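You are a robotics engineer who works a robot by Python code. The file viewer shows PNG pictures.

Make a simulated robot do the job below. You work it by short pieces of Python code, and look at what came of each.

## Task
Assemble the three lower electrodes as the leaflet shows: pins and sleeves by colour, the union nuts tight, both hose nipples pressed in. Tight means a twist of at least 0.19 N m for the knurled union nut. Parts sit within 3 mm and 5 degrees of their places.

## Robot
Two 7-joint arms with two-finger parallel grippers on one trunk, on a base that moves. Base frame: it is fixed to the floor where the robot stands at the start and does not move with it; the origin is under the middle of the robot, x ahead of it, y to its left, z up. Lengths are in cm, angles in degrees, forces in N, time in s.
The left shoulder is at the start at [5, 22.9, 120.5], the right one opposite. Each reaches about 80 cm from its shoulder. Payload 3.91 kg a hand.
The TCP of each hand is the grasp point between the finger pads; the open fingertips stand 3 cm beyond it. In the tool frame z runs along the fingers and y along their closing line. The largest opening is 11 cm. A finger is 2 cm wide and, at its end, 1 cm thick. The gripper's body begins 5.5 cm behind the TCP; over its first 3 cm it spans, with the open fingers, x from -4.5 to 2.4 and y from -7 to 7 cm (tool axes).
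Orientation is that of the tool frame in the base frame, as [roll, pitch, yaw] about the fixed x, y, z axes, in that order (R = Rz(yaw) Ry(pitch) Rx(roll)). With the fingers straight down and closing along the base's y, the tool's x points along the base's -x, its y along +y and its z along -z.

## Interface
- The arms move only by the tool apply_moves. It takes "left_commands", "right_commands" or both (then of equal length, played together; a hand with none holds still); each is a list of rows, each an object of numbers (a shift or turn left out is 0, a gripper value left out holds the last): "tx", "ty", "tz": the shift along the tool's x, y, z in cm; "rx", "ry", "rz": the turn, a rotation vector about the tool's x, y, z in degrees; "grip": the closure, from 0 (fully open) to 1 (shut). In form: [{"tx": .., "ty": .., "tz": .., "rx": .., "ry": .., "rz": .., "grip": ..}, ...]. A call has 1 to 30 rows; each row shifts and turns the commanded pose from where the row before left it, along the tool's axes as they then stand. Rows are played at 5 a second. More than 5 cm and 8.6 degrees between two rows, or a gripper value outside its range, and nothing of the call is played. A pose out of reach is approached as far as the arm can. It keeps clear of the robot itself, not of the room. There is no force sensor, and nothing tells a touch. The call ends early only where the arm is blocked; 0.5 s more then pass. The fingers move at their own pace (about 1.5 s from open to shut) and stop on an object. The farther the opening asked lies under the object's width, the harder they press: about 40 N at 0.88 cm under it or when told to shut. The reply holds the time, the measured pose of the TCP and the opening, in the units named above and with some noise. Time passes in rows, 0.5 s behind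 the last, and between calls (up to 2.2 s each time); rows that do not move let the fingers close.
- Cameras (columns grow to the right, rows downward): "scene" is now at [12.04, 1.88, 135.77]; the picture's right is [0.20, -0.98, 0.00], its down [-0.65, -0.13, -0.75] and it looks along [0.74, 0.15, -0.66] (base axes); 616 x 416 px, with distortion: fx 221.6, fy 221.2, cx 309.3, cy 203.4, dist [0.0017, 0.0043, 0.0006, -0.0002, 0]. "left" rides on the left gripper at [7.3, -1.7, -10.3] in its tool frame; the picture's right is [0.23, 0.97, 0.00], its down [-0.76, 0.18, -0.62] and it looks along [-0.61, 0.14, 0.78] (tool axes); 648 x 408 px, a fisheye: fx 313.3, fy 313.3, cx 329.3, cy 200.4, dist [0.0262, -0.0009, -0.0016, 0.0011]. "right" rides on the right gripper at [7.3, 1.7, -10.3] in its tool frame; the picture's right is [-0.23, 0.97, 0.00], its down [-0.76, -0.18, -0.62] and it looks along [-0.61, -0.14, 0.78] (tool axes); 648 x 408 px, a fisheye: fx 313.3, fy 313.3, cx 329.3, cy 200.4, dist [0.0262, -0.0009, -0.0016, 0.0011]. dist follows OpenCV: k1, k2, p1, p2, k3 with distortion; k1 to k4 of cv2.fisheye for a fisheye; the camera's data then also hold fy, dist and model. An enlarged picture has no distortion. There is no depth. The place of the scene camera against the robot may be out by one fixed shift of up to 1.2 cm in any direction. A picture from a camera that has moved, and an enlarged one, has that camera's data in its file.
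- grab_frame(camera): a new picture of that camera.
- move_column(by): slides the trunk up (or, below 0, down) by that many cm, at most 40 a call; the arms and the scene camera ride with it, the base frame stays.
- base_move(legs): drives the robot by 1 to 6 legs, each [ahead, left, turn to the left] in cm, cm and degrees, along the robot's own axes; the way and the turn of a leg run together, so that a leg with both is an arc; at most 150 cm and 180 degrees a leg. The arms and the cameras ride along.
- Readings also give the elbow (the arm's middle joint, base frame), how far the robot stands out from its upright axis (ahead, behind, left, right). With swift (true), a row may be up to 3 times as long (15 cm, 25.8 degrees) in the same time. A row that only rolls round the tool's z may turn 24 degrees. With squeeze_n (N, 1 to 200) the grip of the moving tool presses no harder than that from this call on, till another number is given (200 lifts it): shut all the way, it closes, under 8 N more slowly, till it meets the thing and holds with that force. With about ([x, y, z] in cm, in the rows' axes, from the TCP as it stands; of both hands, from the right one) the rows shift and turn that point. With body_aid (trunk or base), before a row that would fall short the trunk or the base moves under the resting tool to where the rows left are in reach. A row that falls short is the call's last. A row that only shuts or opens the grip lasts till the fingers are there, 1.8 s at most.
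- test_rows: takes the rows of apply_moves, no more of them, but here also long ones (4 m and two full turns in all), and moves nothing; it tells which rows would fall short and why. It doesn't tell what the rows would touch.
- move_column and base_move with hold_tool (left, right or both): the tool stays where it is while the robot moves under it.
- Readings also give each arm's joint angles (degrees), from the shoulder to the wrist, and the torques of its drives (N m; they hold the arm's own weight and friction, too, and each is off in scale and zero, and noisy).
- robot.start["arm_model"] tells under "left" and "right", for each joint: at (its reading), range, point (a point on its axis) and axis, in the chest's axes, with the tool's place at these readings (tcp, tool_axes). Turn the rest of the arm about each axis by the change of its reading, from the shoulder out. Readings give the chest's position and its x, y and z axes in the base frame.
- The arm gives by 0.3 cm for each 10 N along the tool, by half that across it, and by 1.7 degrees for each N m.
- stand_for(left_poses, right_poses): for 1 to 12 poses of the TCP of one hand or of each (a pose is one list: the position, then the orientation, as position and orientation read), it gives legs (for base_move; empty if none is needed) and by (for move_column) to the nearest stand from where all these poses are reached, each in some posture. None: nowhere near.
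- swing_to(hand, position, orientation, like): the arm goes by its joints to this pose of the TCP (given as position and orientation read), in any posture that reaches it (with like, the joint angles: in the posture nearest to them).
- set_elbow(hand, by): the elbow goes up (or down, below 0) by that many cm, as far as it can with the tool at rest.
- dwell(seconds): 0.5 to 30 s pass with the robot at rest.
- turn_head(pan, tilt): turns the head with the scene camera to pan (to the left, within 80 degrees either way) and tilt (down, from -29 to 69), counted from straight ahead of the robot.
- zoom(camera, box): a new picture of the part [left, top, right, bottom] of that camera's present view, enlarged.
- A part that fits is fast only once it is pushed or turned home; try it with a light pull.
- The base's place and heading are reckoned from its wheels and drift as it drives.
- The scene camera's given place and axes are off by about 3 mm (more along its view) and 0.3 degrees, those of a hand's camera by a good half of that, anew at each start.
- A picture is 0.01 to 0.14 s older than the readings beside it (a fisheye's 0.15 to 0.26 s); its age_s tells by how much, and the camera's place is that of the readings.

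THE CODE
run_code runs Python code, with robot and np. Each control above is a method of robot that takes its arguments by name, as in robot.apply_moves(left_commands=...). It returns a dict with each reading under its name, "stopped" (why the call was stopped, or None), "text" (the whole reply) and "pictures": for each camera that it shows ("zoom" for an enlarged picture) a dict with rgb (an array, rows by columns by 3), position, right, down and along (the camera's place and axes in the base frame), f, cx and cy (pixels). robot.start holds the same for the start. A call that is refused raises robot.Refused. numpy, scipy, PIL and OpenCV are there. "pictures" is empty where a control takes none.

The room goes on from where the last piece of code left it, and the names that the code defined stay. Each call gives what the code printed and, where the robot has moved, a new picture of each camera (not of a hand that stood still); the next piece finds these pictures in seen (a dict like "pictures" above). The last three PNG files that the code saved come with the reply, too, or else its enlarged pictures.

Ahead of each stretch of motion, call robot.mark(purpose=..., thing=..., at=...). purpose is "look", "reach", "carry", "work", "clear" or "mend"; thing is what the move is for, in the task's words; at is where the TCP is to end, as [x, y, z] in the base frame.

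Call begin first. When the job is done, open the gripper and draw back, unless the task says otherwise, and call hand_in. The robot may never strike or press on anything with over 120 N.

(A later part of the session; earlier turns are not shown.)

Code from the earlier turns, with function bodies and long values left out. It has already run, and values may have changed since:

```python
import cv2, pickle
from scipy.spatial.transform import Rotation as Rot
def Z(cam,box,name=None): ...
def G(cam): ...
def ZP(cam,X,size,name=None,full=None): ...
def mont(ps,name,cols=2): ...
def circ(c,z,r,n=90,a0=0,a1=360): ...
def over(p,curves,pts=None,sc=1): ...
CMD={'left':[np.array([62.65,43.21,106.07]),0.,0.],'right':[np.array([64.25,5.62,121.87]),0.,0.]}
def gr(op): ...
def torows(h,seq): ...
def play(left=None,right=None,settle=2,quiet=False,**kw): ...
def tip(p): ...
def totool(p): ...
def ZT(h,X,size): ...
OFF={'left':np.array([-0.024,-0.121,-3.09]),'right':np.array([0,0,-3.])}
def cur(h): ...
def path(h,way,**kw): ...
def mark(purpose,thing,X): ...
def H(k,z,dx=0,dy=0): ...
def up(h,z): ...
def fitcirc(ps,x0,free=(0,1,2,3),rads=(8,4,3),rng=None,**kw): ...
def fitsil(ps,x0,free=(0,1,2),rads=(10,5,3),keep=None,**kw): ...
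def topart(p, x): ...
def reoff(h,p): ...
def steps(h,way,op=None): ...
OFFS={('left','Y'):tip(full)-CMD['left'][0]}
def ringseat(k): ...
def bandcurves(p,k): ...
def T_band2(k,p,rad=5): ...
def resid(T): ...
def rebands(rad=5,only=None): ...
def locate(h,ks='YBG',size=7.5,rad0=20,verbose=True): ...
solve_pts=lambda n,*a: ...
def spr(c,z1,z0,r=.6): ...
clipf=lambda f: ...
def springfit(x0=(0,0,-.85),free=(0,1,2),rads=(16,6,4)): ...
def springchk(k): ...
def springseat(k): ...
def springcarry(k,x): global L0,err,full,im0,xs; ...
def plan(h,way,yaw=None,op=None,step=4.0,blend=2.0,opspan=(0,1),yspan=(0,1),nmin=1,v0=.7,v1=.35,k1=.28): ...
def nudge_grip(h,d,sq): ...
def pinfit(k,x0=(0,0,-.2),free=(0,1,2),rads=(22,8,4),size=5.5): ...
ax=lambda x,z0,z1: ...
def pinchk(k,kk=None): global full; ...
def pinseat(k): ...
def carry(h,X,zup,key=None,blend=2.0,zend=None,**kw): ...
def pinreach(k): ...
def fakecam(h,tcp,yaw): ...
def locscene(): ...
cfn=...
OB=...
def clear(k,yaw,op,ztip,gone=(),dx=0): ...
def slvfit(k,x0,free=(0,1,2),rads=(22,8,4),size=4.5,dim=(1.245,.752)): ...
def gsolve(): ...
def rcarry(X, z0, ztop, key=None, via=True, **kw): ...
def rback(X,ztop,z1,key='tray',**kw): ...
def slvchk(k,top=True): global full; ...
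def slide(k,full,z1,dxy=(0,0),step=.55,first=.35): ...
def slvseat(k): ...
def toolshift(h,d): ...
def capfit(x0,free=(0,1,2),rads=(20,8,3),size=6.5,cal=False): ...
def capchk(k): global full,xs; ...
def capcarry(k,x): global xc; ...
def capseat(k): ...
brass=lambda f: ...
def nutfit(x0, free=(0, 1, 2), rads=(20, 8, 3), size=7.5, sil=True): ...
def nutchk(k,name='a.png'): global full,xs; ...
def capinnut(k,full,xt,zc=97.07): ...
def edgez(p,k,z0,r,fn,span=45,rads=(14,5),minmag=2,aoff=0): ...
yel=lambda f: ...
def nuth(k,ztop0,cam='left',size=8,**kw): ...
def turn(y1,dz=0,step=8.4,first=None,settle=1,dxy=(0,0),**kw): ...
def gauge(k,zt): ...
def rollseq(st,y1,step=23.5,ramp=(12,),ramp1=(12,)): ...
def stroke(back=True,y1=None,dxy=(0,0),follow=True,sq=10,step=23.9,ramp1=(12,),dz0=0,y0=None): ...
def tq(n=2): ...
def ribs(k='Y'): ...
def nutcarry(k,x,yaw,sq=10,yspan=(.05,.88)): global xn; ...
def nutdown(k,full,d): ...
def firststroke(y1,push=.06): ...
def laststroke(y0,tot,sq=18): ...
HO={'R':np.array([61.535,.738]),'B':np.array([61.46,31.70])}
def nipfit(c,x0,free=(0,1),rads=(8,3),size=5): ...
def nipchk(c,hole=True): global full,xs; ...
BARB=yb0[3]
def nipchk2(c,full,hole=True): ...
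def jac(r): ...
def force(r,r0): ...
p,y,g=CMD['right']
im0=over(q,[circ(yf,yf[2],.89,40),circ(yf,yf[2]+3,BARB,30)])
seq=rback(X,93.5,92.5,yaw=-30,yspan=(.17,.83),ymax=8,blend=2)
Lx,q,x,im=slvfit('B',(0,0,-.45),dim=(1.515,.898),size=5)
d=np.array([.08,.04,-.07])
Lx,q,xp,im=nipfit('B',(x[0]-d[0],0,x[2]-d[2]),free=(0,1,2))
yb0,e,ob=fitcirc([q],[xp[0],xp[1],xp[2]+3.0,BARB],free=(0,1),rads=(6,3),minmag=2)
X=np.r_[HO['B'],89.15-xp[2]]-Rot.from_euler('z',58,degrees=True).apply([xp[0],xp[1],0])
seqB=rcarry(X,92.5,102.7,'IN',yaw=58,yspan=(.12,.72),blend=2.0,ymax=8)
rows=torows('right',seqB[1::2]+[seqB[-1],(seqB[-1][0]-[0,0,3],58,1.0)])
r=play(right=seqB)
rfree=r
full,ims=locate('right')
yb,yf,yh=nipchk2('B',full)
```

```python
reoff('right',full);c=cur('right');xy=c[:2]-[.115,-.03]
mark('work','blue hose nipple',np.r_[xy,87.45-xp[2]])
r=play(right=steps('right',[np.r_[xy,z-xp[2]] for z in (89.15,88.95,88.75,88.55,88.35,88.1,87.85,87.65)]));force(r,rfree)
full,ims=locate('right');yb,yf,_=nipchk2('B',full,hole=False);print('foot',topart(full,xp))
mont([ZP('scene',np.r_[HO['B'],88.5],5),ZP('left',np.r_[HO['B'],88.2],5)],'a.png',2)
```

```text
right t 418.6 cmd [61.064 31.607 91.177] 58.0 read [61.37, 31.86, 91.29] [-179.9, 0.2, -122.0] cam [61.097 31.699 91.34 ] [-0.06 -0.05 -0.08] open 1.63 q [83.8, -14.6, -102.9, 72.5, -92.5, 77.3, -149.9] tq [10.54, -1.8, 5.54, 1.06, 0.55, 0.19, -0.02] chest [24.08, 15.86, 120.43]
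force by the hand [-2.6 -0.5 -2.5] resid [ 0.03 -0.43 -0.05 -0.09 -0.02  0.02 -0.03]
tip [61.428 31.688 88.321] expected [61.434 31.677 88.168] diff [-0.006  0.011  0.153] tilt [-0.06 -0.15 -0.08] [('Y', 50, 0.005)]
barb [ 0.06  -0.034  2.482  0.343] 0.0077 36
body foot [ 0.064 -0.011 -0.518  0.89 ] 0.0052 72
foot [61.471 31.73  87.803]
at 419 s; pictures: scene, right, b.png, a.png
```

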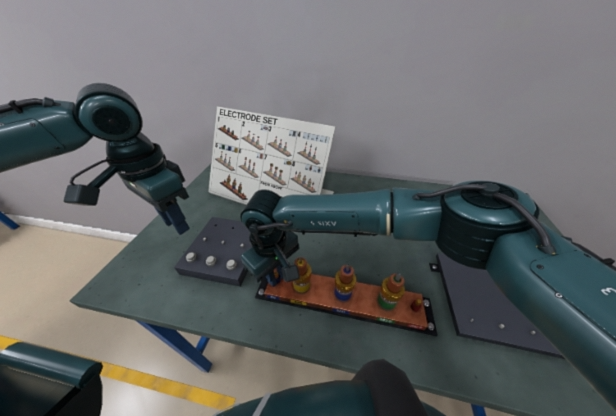

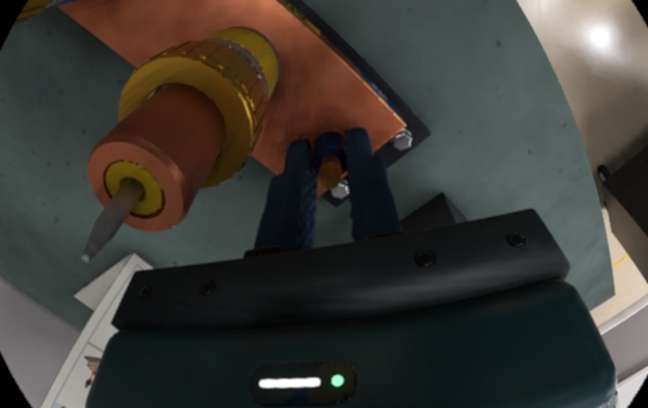

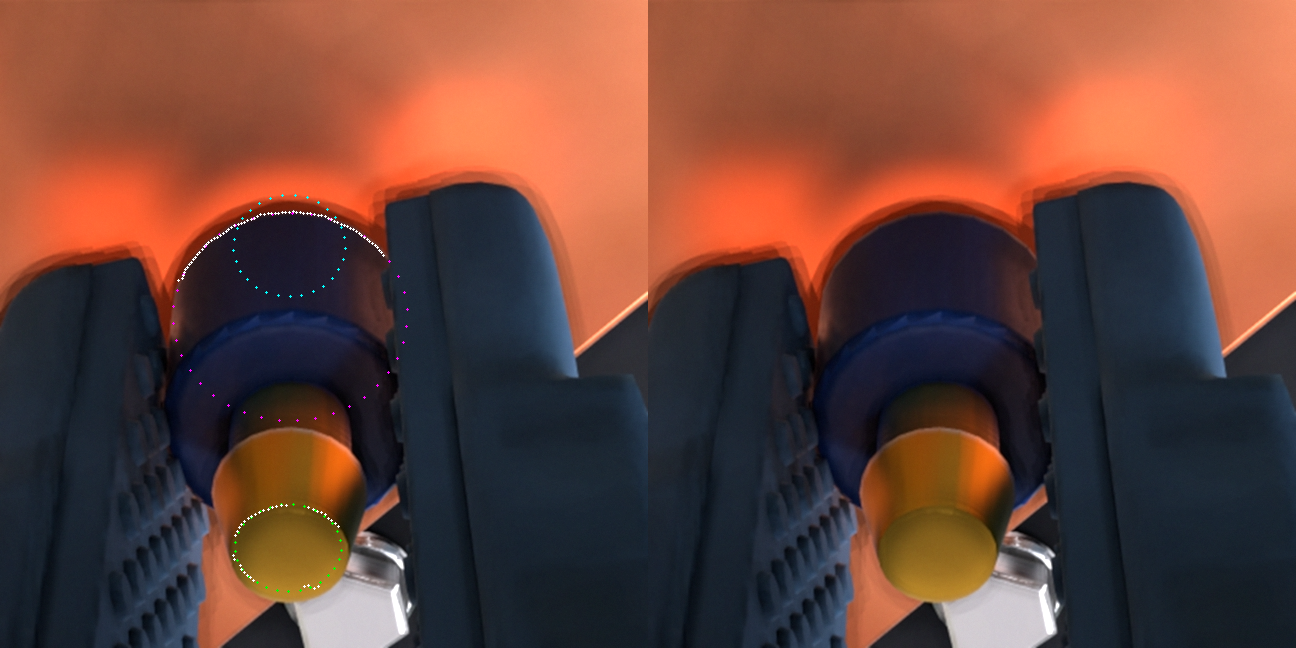

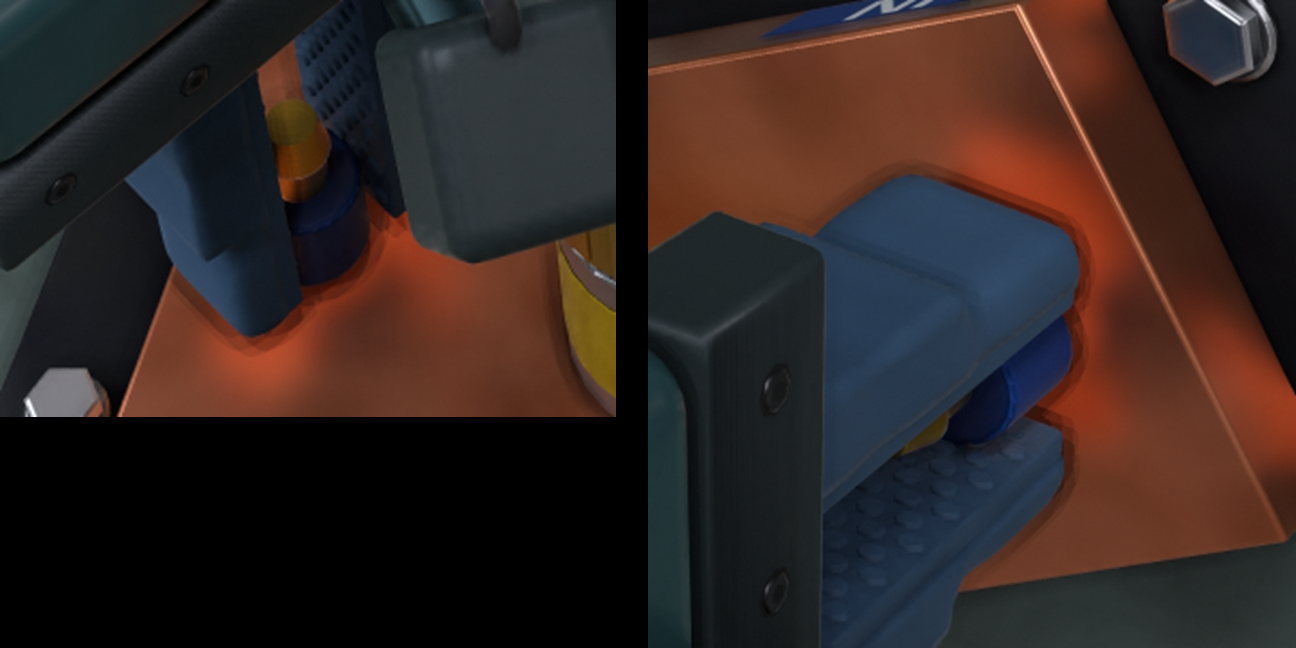

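```python
p,y,g=CMD['right'];xy=p[:2]+[.04,0]
r=play(right=[(np.r_[xy,z],y,g) for z in (91.0,90.75,90.5,90.2,89.95,89.78)]);f=force(r,rfree)
full,ims=locate('right');yb,yf,_=nipchk2('B',full,hole=False);print('foot',topart(full,xp))
sA=ZP('scene',np.r_[HO['B'],88.5],5);lA=ZP('left',np.r_[HO['B'],88.2],5);mont([sA,lA],'a.png',2)
```

```text
right t 420.3 cmd [61.104 31.607 89.78 ] 58.0 read [61.45, 31.83, 90.84] [-179.9, -0.1, -122.1] cam [61.194 31.841 90.819] [-0.08 -0.18 -0.13] open 1.63 q [83.3, -15.0, -103.3, 71.5, -92.7, 77.2, -150.3] tq [4.38, -1.72, -0.07, 1.23, 0.38, -0.72, 0.02] chest [23.89, 15.72, 120.43]
force by the hand [ -1.6   3.5 -24.2] resid [ 0.62 -0.3  -0.43  0.42 -0.03 -0.01  0.01]
tip [61.476 31.705 87.891] expected [61.474 31.677 86.77 ] diff [0.001 0.029 1.12 ] tilt [-0.12 -0.24 -0.14] [('Y', 50, 0.003)]
barb [ 0.053 -0.033  2.482  0.343] 0.0094 36
body foot [ 0.024 -0.012 -0.518  0.89 ] 0.0039 64
foot [61.519 31.747 87.373]
at 420 s; pictures: scene, right, b.png, a.png
```

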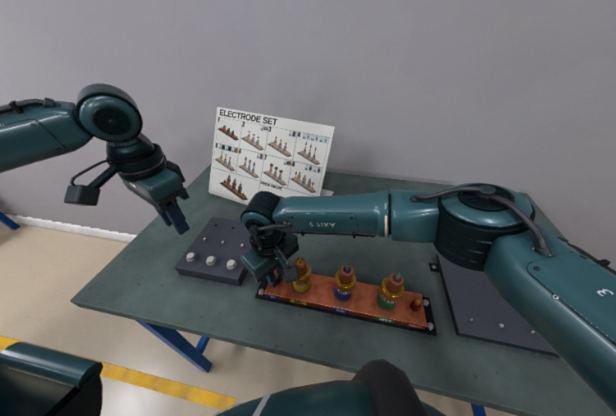

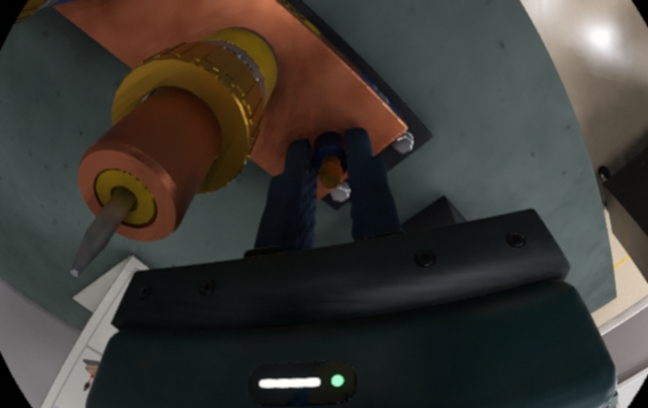

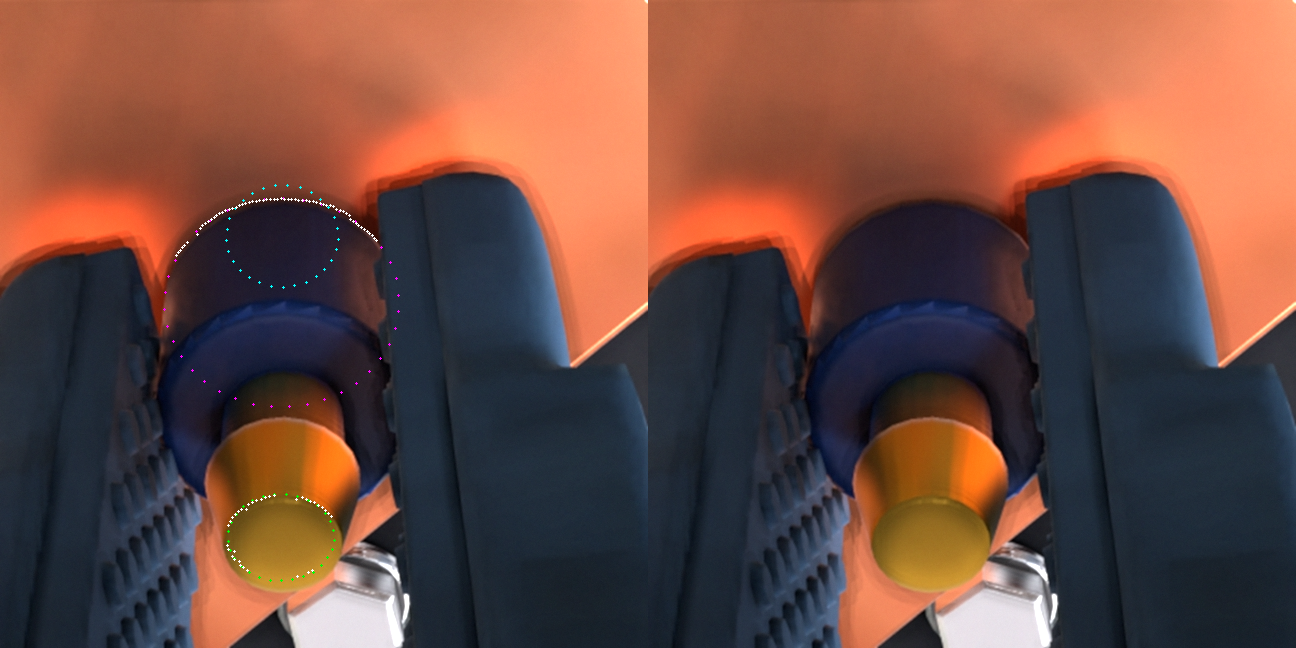

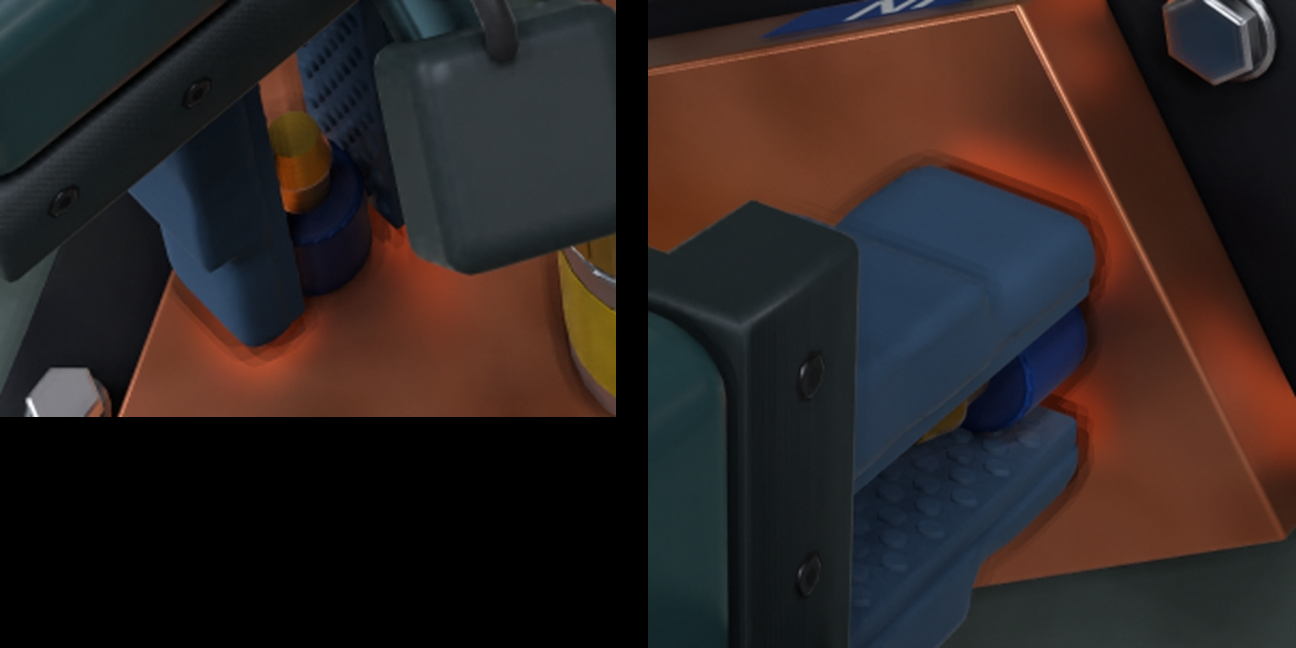

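```python
p,y,g=CMD['right'];zp=topart(full,xp)[2]
r=play(right=[(np.r_[p[:2],z],y,g) for z in (90.1,90.5,90.78,90.95,91.04)]);force(r,rfree)
full,ims=locate('right');print('foot pulled',topart(full,xp),'rise',topart(full,xp)[2]-zp)
yb,yf,_=nipchk2('B',full,hole=False)
sB=ZP('scene',np.r_[HO['B'],88.5],5);lB=ZP('left',np.r_[HO['B'],88.2],5);mont([lA,lB],'a.png',2)
```

```text
right t 421.8 cmd [61.104 31.607 91.04 ] 58.0 read [61.46, 31.83, 90.84] [-180.0, -0.1, -122.1] cam [61.198 31.842 90.812] [-0.07 -0.09 -0.13] open 1.63 q [83.5, -14.8, -103.3, 72.1, -92.7, 77.1, -150.0] tq [11.85, -1.89, 6.91, 0.99, 0.56, 0.35, -0.06] chest [24.08, 15.74, 120.62]
force by the hand [-2.7 -1.2  2.4] resid [-0.18 -0.51  0.08 -0.21 -0.03  0.04 -0.07]
tip [61.478 31.704 87.886] expected [61.474 31.677 88.03 ] diff [ 0.004  0.028 -0.144] tilt [-0.11 -0.16 -0.13] [('Y', 50, 0.003)]
foot pulled [61.521 31.746 87.368] rise -0.004814642211030673
barb [ 0.06  -0.018  2.482  0.343] 0.0061 35
body foot [ 0.026 -0.01  -0.518  0.89 ] 0.0023 63
at 422 s; pictures: scene, b.png, a.png
```

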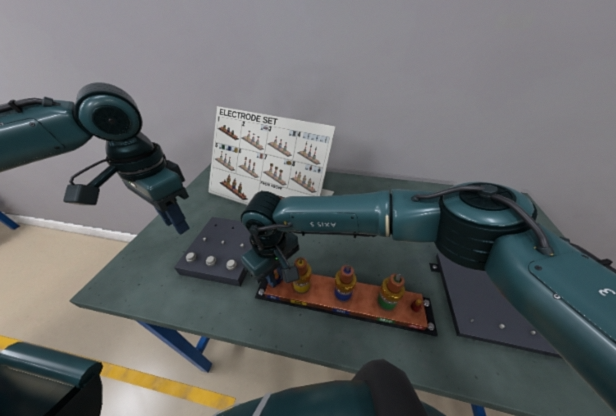

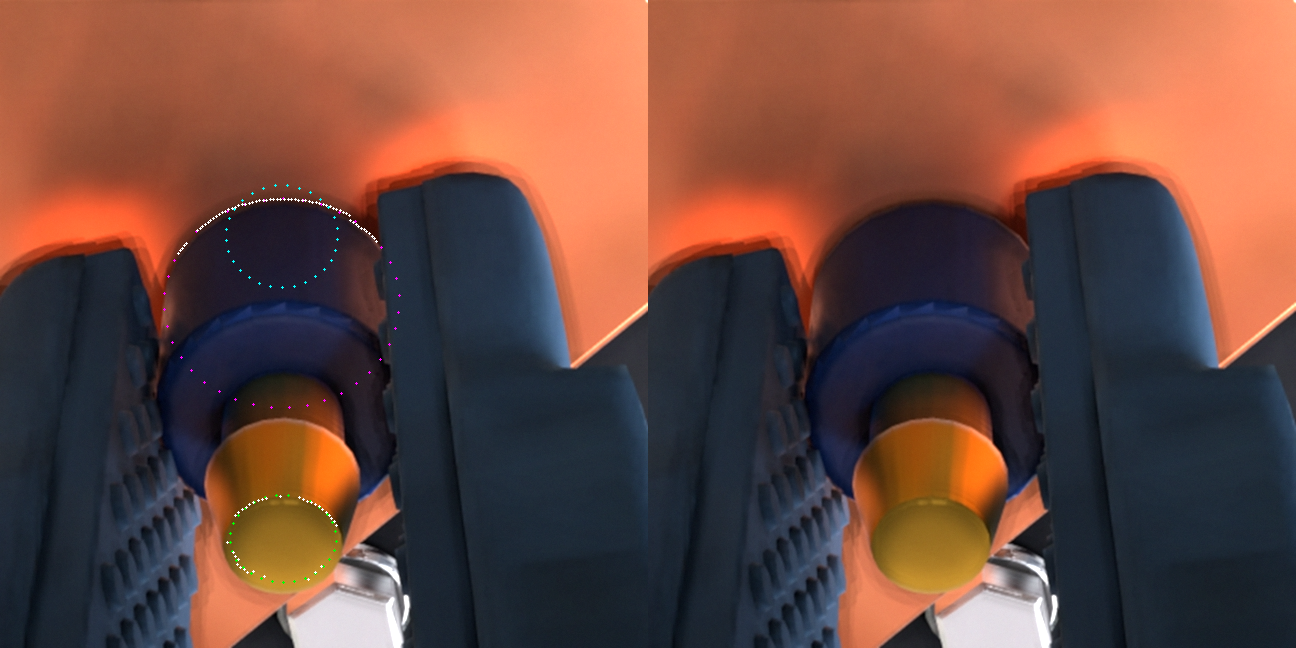

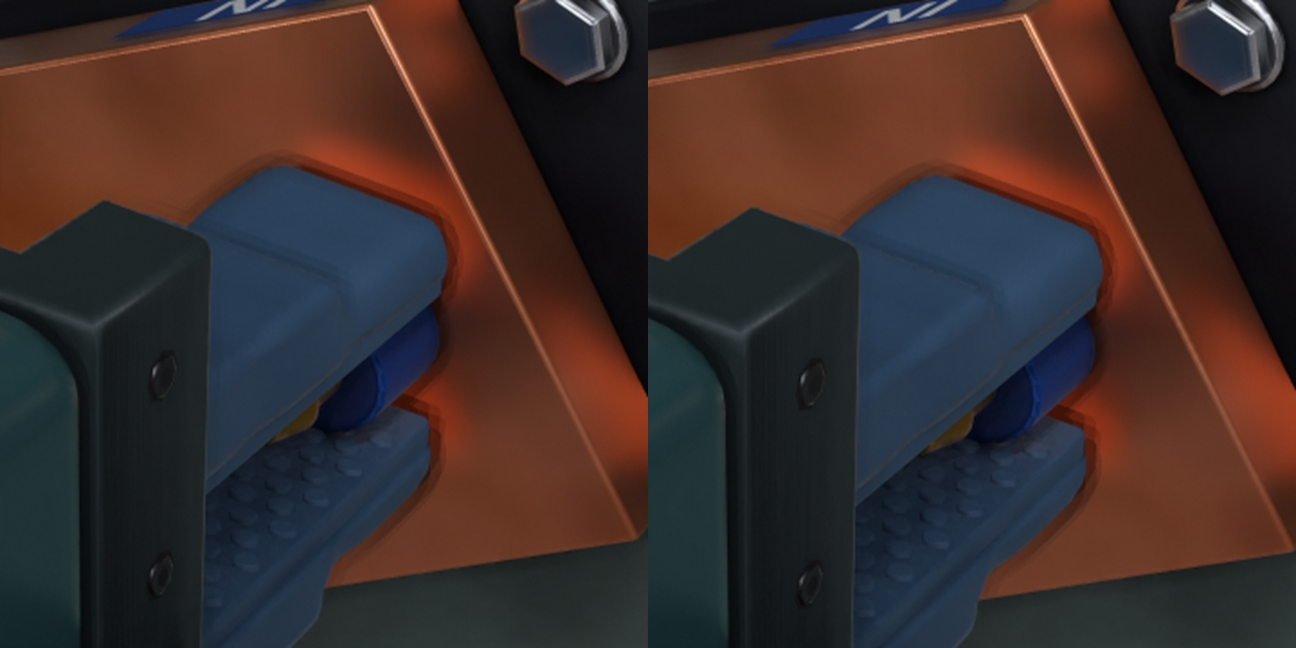

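```python
p,y,g=CMD['right']
r=play(right=[(p+[.08,.02,.06],y,g)]);force(r,rfree)
full,ims=locate('right');print('foot pulled',topart(full,xp),'rise',topart(full,xp)[2]-zp)
yb,yf,_=nipchk2('B',full,hole=False)
```

```text
right t 422.5 cmd [61.184 31.627 91.1  ] 58.0 read [61.46, 31.84, 90.84] [-180.0, -0.2, -122.1] cam [61.229 31.77  90.811] [-0.06  0.04 -0.17] open 1.63 q [83.4, -14.8, -103.2, 72.0, -92.6, 77.2, -150.1] tq [13.81, -0.92, 8.41, 0.32, 0.08, 0.04, -0.11] chest [24.08, 15.74, 120.62]
force by the hand [-0.2  0.1  6.3] resid [-0.29  0.12  0.2  -0.12  0.    0.01 -0.12]
tip [61.483 31.705 87.882] expected [61.554 31.697 88.09 ] diff [-0.071  0.009 -0.208] tilt [-0.09 -0.03 -0.17] [('Y', 50, 0.003)]
foot pulled [61.525 31.747 87.365] rise -0.008582668008656924
barb [ 0.053 -0.029  2.482  0.343] 0.0075 35
body foot [ 0.023 -0.01  -0.518  0.89 ] 0.0037 67
at 423 s; pictures: scene, b.png
```

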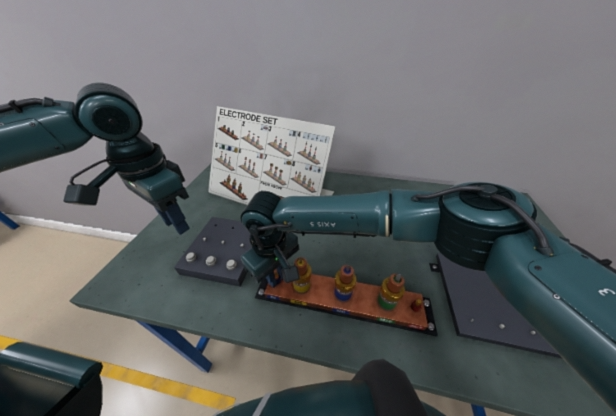

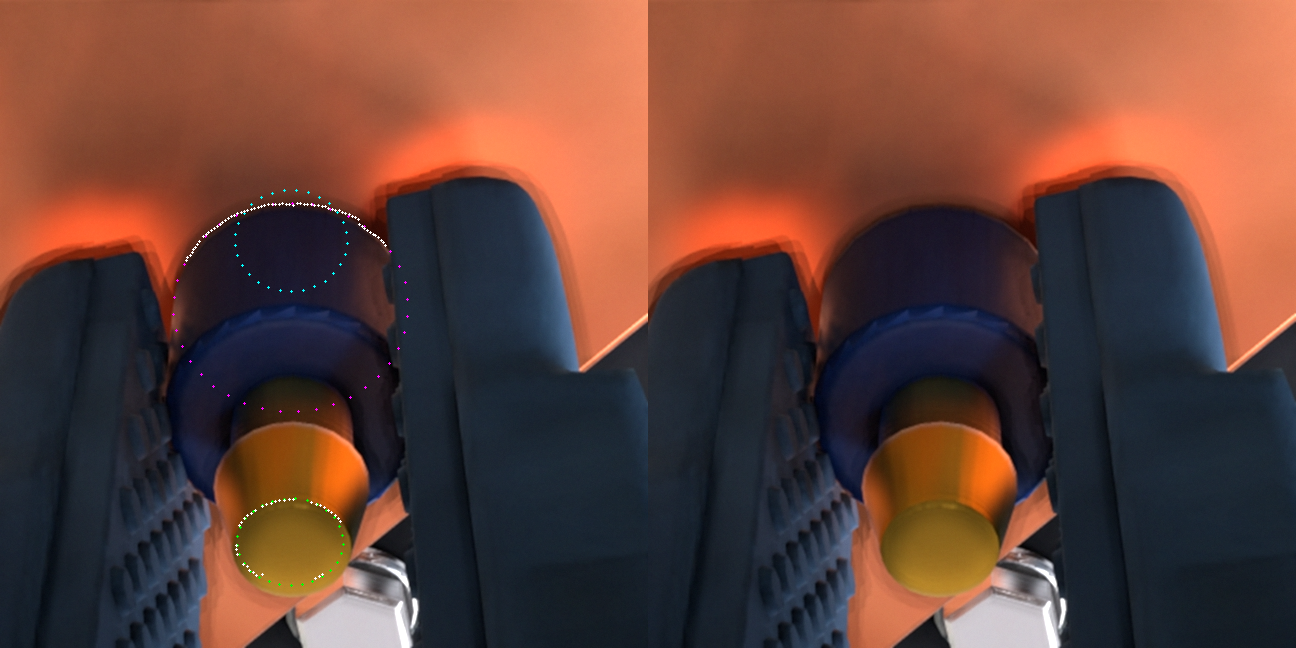

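```python
E=np.array([56.,-16.,107.]);mark('clear','blue hose nipple',E)
p,y,g=CMD['right'];p=p-[0,0,.2]
r=play(right=[(p,y,g),(p,y,gr(3.0))],settle=0,quiet=True)
lA=ZP('left',np.r_[HO['B'],88.2],5)
c=cur('right')
seq=path('right',[up('right',103.5),E],yaw=0,yspan=(.22,.7),op=8,opspan=(.25,.8),blend=2.5,ymax=7.5,v1=.7,k1=.45)
print(len(seq),max(abs(r['rz']) for r in torows('right',seq)))
r=play(right=seq)
full=G('scene')
mont([ZP('scene',np.r_[HO['B'],88.7],6),ZP('scene',H('Y',93),13),ZP('scene',H('B',93),13),ZP('scene',H('G',93),13),ZP('scene',np.r_[HO['R'],88.7],6),Z('scene',[165,190,460,390])],'a.png',3)
mont([ZP('left',np.r_[HO['B'],88.7],6),ZP('left',H('Y',93),14),ZP('left',H('B',93),14)],'b.png',3)
```

```text
20 7.4737813656839975
right t 427.8 cmd [ 55.63 -16.07 110.01] 0.0 read [55.63, -15.93, 110.04] [179.8, 0.1, 179.9] cam [ 55.488 -16.069 109.937] [ 0.05 -0.07 -0.15] open 7.94 q [104.5, 81.0, -86.9, 130.4, -76.8, 101.6, -129.2] tq [6.11, -2.29, 5.31, -1.27, 0.0, 0.07, -0.07] chest [24.07, 15.86, 120.66]
at 428 s; pictures: scene, right, a.png, b.png
```

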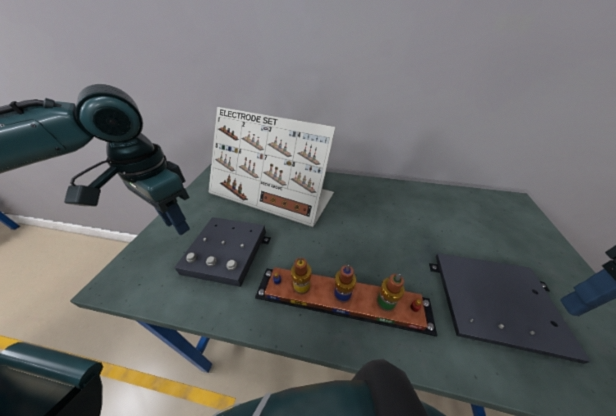

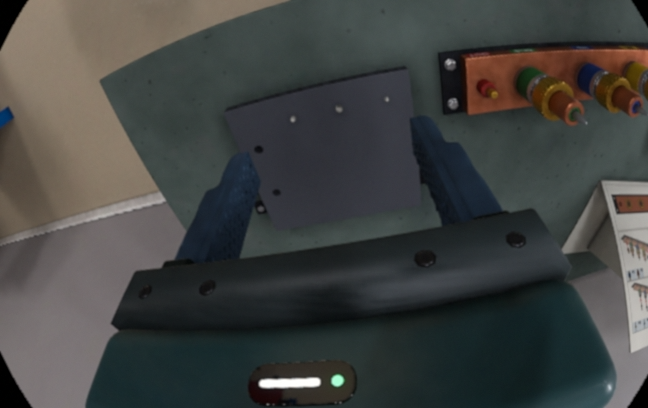

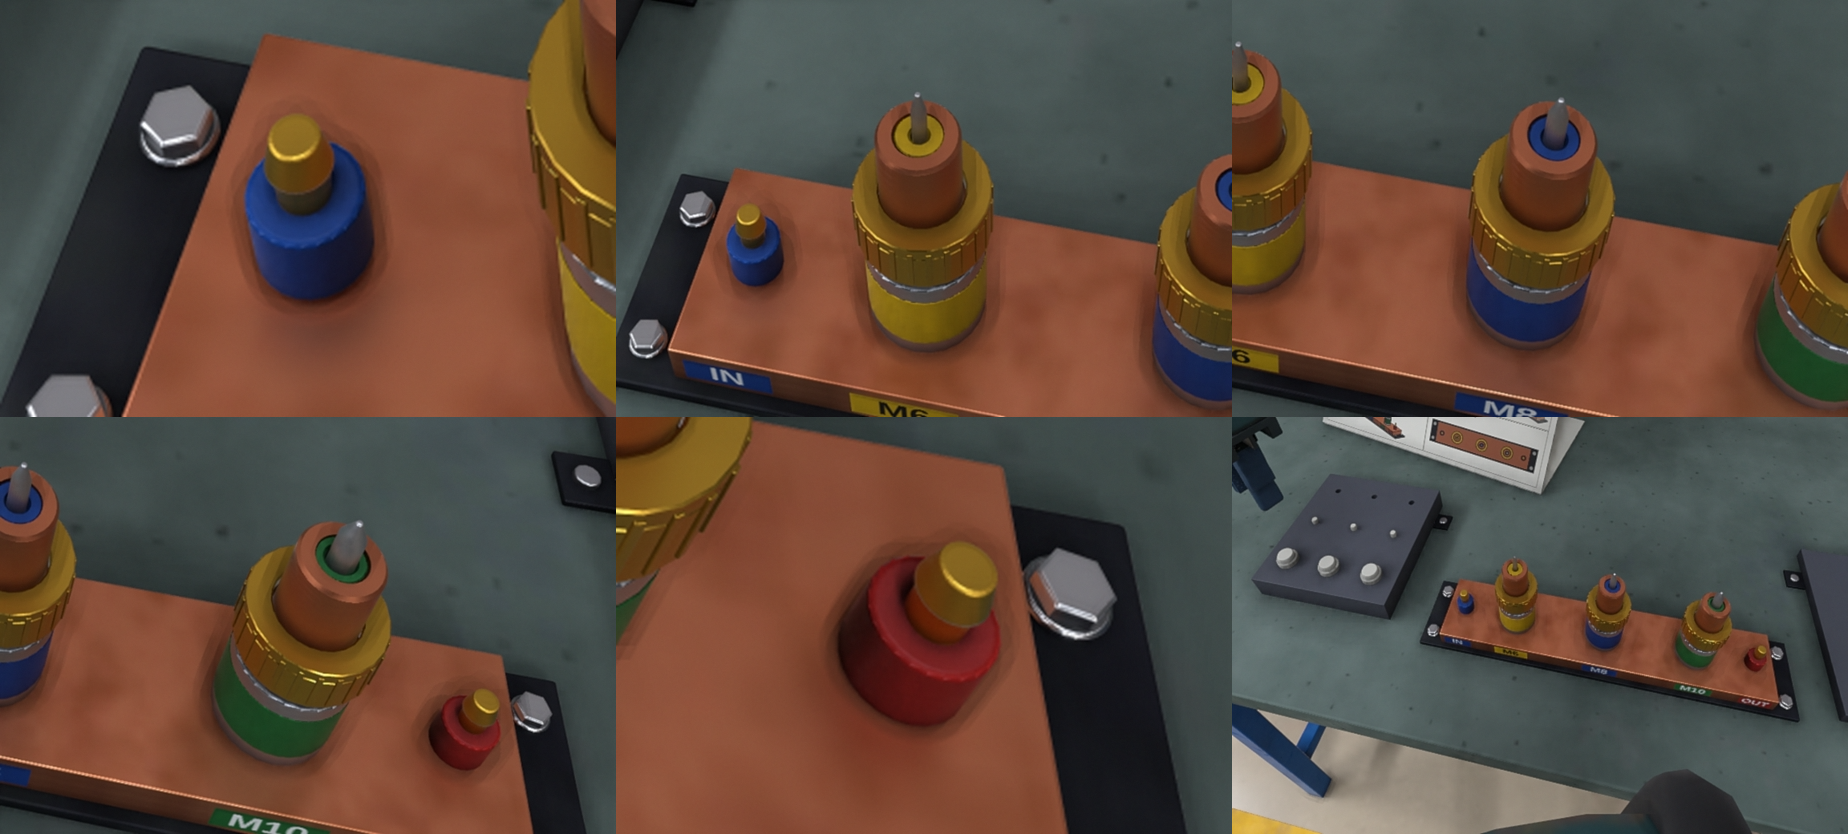

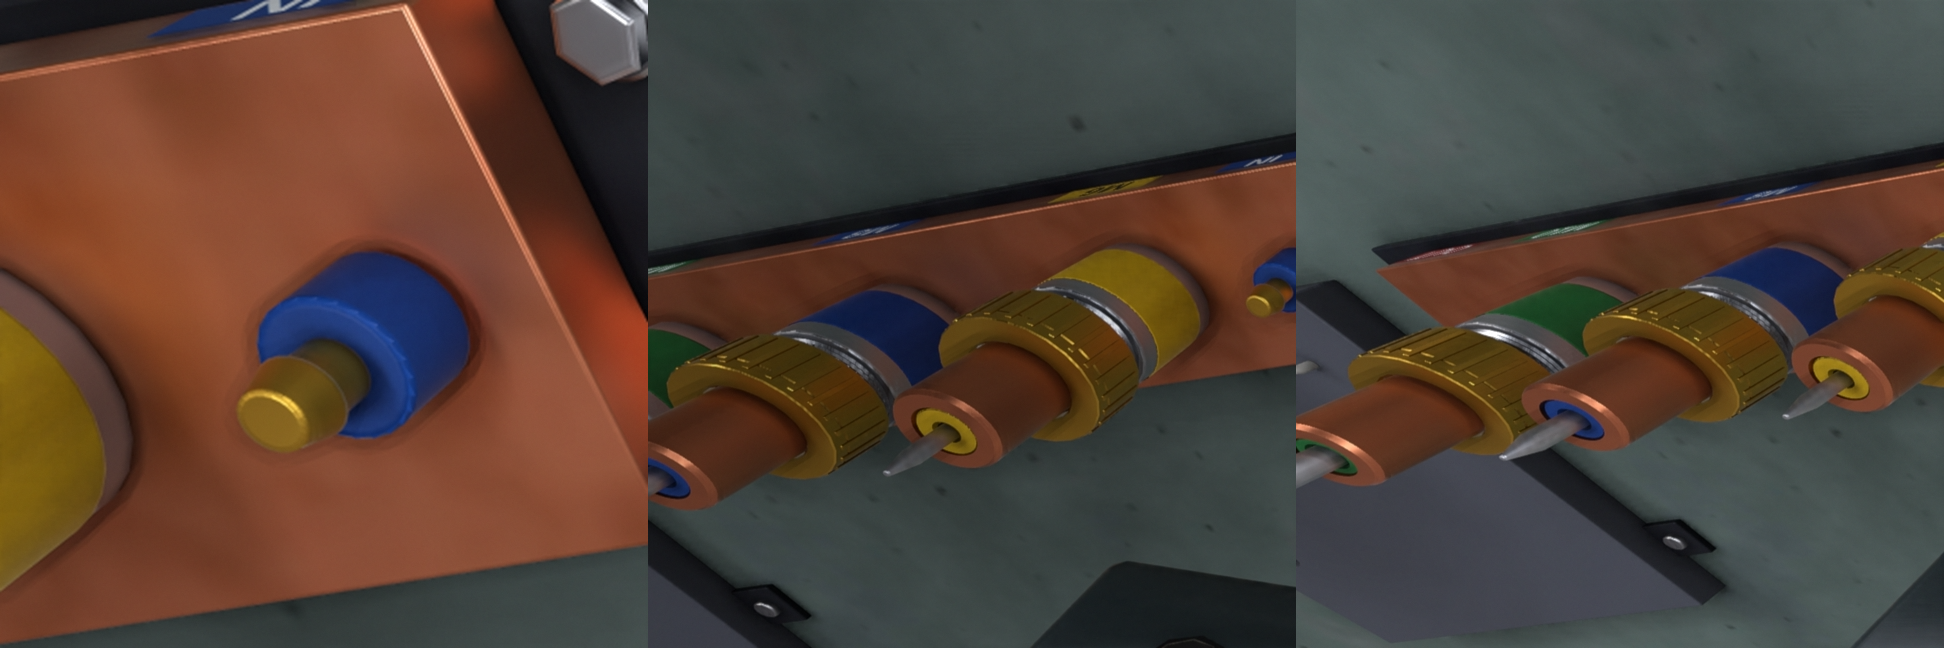

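```python
for k in 'YBG': nuth(k,94.14,'scene');nuth(k,94.14,'left')
locscene()
fs=G('scene');fl,_=locate('left');fr,_=locate('right')
ims=[]
for c,cam,ff in (('B','left',fl),('R','right',fr)):
    ps=[ZP('scene',np.r_[HO[c],88.7],5),ZP(cam,np.r_[HO[c],88.7],5,full=ff)]
    y,e,ob=fitsil(ps,[*HO[c],87.45,1.515,.898],free=(0,1,2),rads=(12,6,3),minmag=2)
    print(c,'foot',y[:3],'off hole',y[:2]-HO[c],round(e,4))
    ims+=[over(p,[circ(y,y[2],.898,40),circ(y,y[2]+1.515,.898,40),circ(y,y[2]+3.0,.4,24)]) for p in ps]
mont(ims,'a.png',2)
```

```text
scene nut bottom 92.093 (band off 0.046 ) 60 60
left nut bottom 92.173 (band off 0.074 ) 55 51
scene nut bottom 92.123 (band off -0.017 ) 60 60
left nut bottom 92.146 (band off 0.071 ) 60 54
scene nut bottom 92.126 (band off -0.01 ) 60 60
left nut bottom 92.114 (band off 0.1 ) 45 47
tip [ 60.09   50.016 103.966] expected [ 60.  50. 104.] diff [ 0.09   0.016 -0.034] tilt [-0.09  0.05  0.14] [('Y', 50, 0.004), ('B', 31, 0.005), ('G', 26, 0.003)]
tip [ 55.56  -15.948 106.987] expected [ 56. -16. 107.] diff [-0.44   0.052 -0.013] tilt [ 0.1  -0.09 -0.12] [('B', 50, 0.003), ('G', 50, 0.004)]
B foot [61.471 31.664 87.65 ] off hole [ 0.011 -0.036] 0.0047
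R foot [61.536  0.738 87.503] off hole [ 0.016 -0.002] 0.0067
at 428 s; pictures: a.png
```

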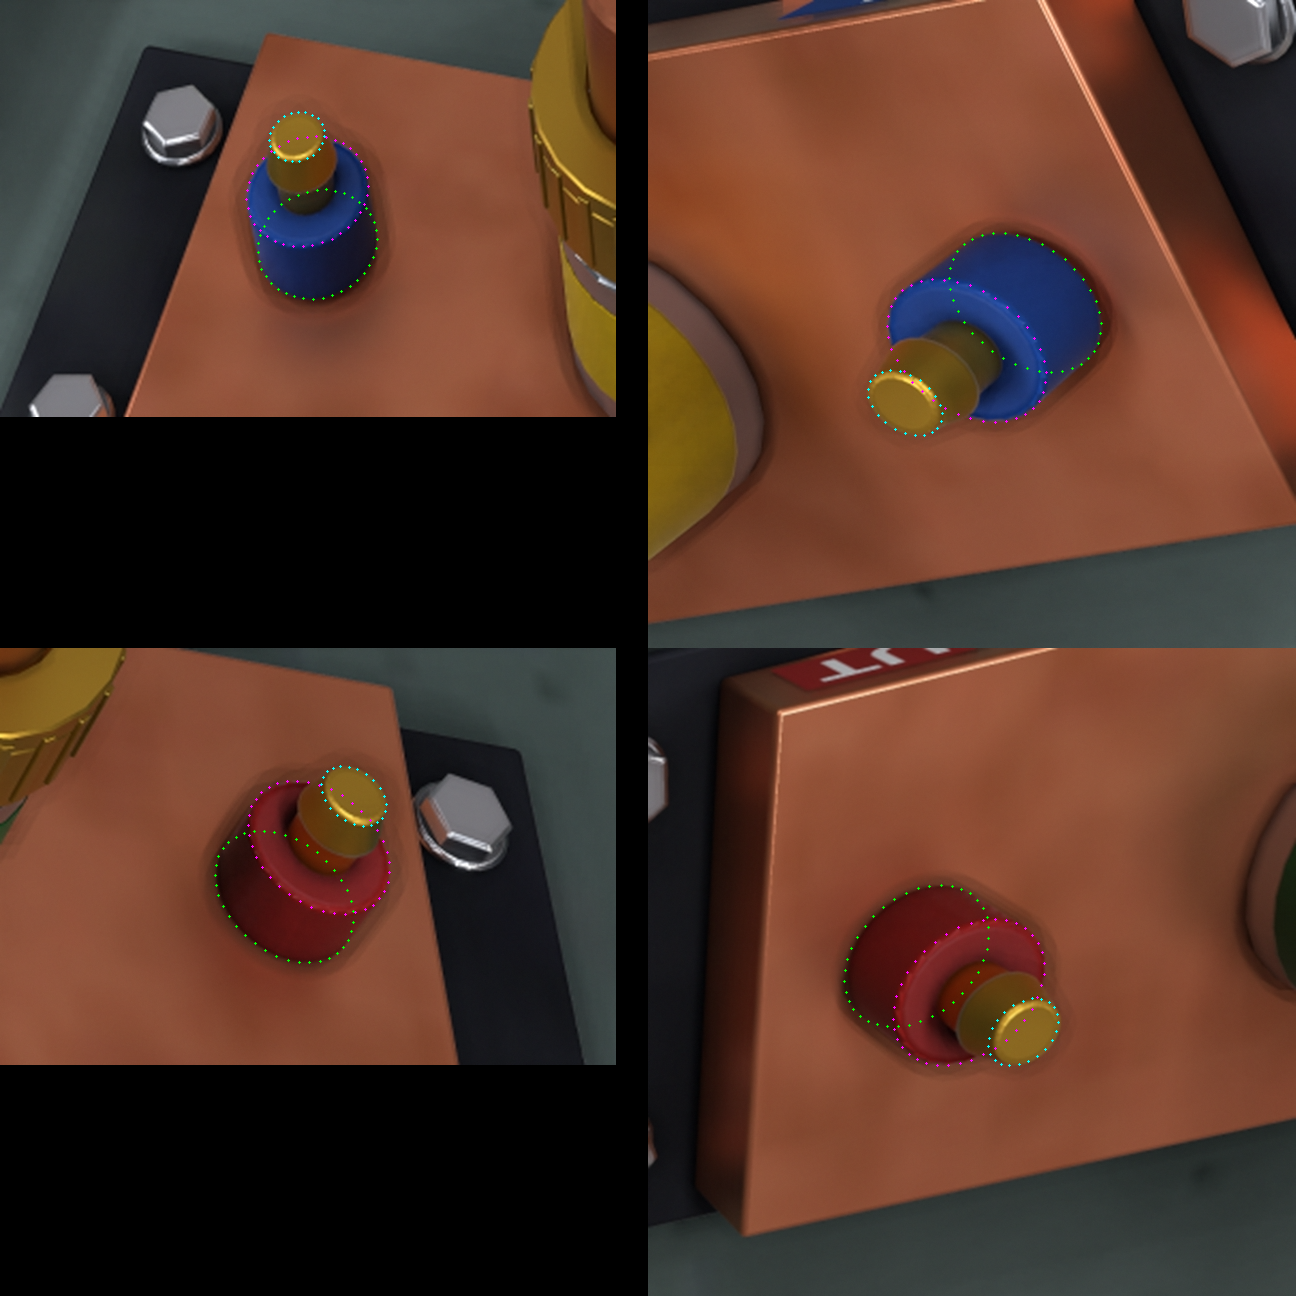

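```python
lN=ZP('left',np.r_[HO['B'],88.2],5);sN=ZP('scene',np.r_[HO['B'],88.5],5)
def reg(a,b,mask):
    ga,gb=[cv2.GaussianBlur(cv2.cvtColor(i,cv2.COLOR_RGB2GRAY).astype(np.float32),(0,0),2) for i in (a,b)]
    W=np.eye(2,3,dtype=np.float32);cc,W=cv2.findTransformECC(ga,gb,W,cv2.MOTION_TRANSLATION,(3,200,1e-6),mask,5);print(round(cc,3),W[:,2])
    return cv2.warpAffine(b,W,(a.shape[1],a.shape[0]),flags=cv2.INTER_CUBIC+cv2.WARP_INVERSE_MAP)
m=np.zeros((648,648),np.uint8);m[5:110,60:640]=1;m[110:330,520:640]=1
w=reg(lB['rgb'],lN['rgb'],m)
m2=np.zeros(sA['rgb'].shape[:2],np.uint8);m2[340:412,10:160]=1
w2=reg(sA['rgb'],sN['rgb'],m2)
def edges(a,b):
    bl=lambda i:(cv2.GaussianBlur(cfn['B'](i.astype(np.float32)),(0,0),1))
    f=bl(b);mk=(f>(f.max()+np.median(f))/2*0.6+np.median(f)*.4).astype(np.uint8);cs,_=cv2.findContours(mk,cv2.RETR_LIST,cv2.CHAIN_APPROX_NONE)
    o=np.clip(a*1.5,0,255).astype(np.uint8).copy();cv2.drawContours(o,cs,-1,(0,255,0),1);return o
up2=lambda i,y0,x0:cv2.resize(i[y0:y0+300,x0:x0+300],None,fx=2,fy=2,interpolation=cv2.INTER_CUBIC)
mont([up2(edges(lB['rgb'],w),220,220),up2(w,220,220),up2(lA['rgb'],220,220),up2(edges(sA['rgb'],w2),60,160),up2(w2,60,160)],'a.png',3)
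```

```text
0.932 [-10.188 -11.515]
0.992 [1.064 0.005]
at 428 s; pictures: a.png
```

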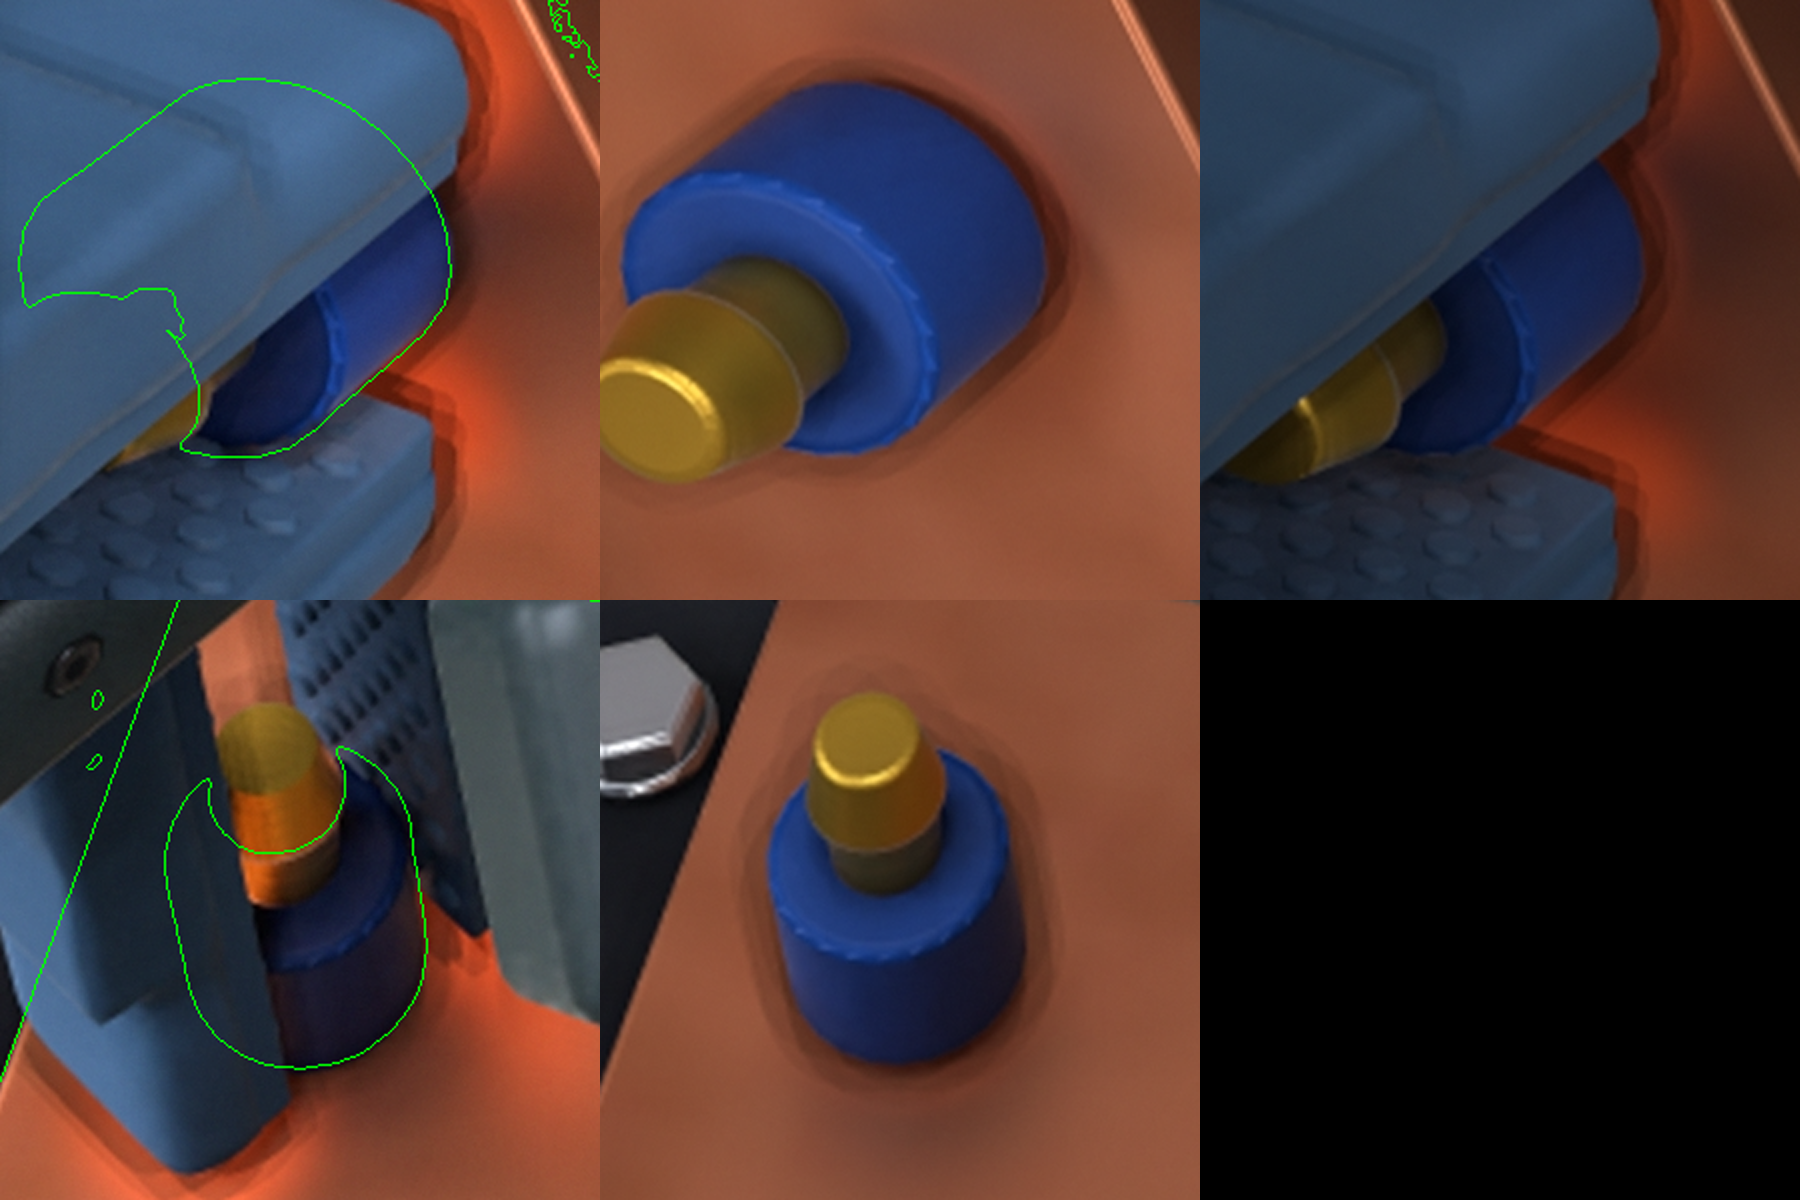

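```python
OFF['right']=np.array([.33,.075,-3.01]);OFFS['right','IN']=OFF['right'].copy()
X=np.array([61.51,31.735,88.02]);mark('mend','blue hose nipple',X)
seq=path('right',[[X[0],X[1],102.8],X],yaw=58,yspan=(.15,.68),op=3.0,opspan=(.1,.65),blend=2.0,ymax=7.5)
print(len(seq),max(abs(r['rz']) for r in torows('right',seq)))
r=play(right=seq);rfree=r
full,ims=locate('right')
Lx,q,x,im=slvfit('B',(0,0,-.5),dim=(1.515,.898),size=5);print('foot',topart(full,x));mont([im,Lx,ZP('left',np.r_[HO['B'],88.2],5)],'a.png',3)
```

```text
24 6.795324161783213
right t 433.1 cmd [61.18 31.66 91.03] 58.0 read [61.36, 31.8, 90.95] [180.0, -0.1, -122.1] cam [61.281 31.844 90.964] [-0.18  0.   -0.22] open 3.1 q [84.0, -14.9, -103.2, 71.9, -91.9, 77.3, -150.1] tq [11.77, -0.9, 6.03, 0.26, 0.0, 0.01, 0.0] chest [24.12, 15.8, 120.26]
tip [61.491 31.725 88.037] expected [61.51  31.735 88.02 ] diff [-0.019 -0.01   0.017] tilt [-0.21 -0.05 -0.23] [('Y', 50, 0.002)]
part in hand [ 0.006 -0.03  -0.512  1.515  0.898] 0.0032 98
foot [61.52  31.712 87.526]
at 433 s; pictures: scene, right, a.png
```

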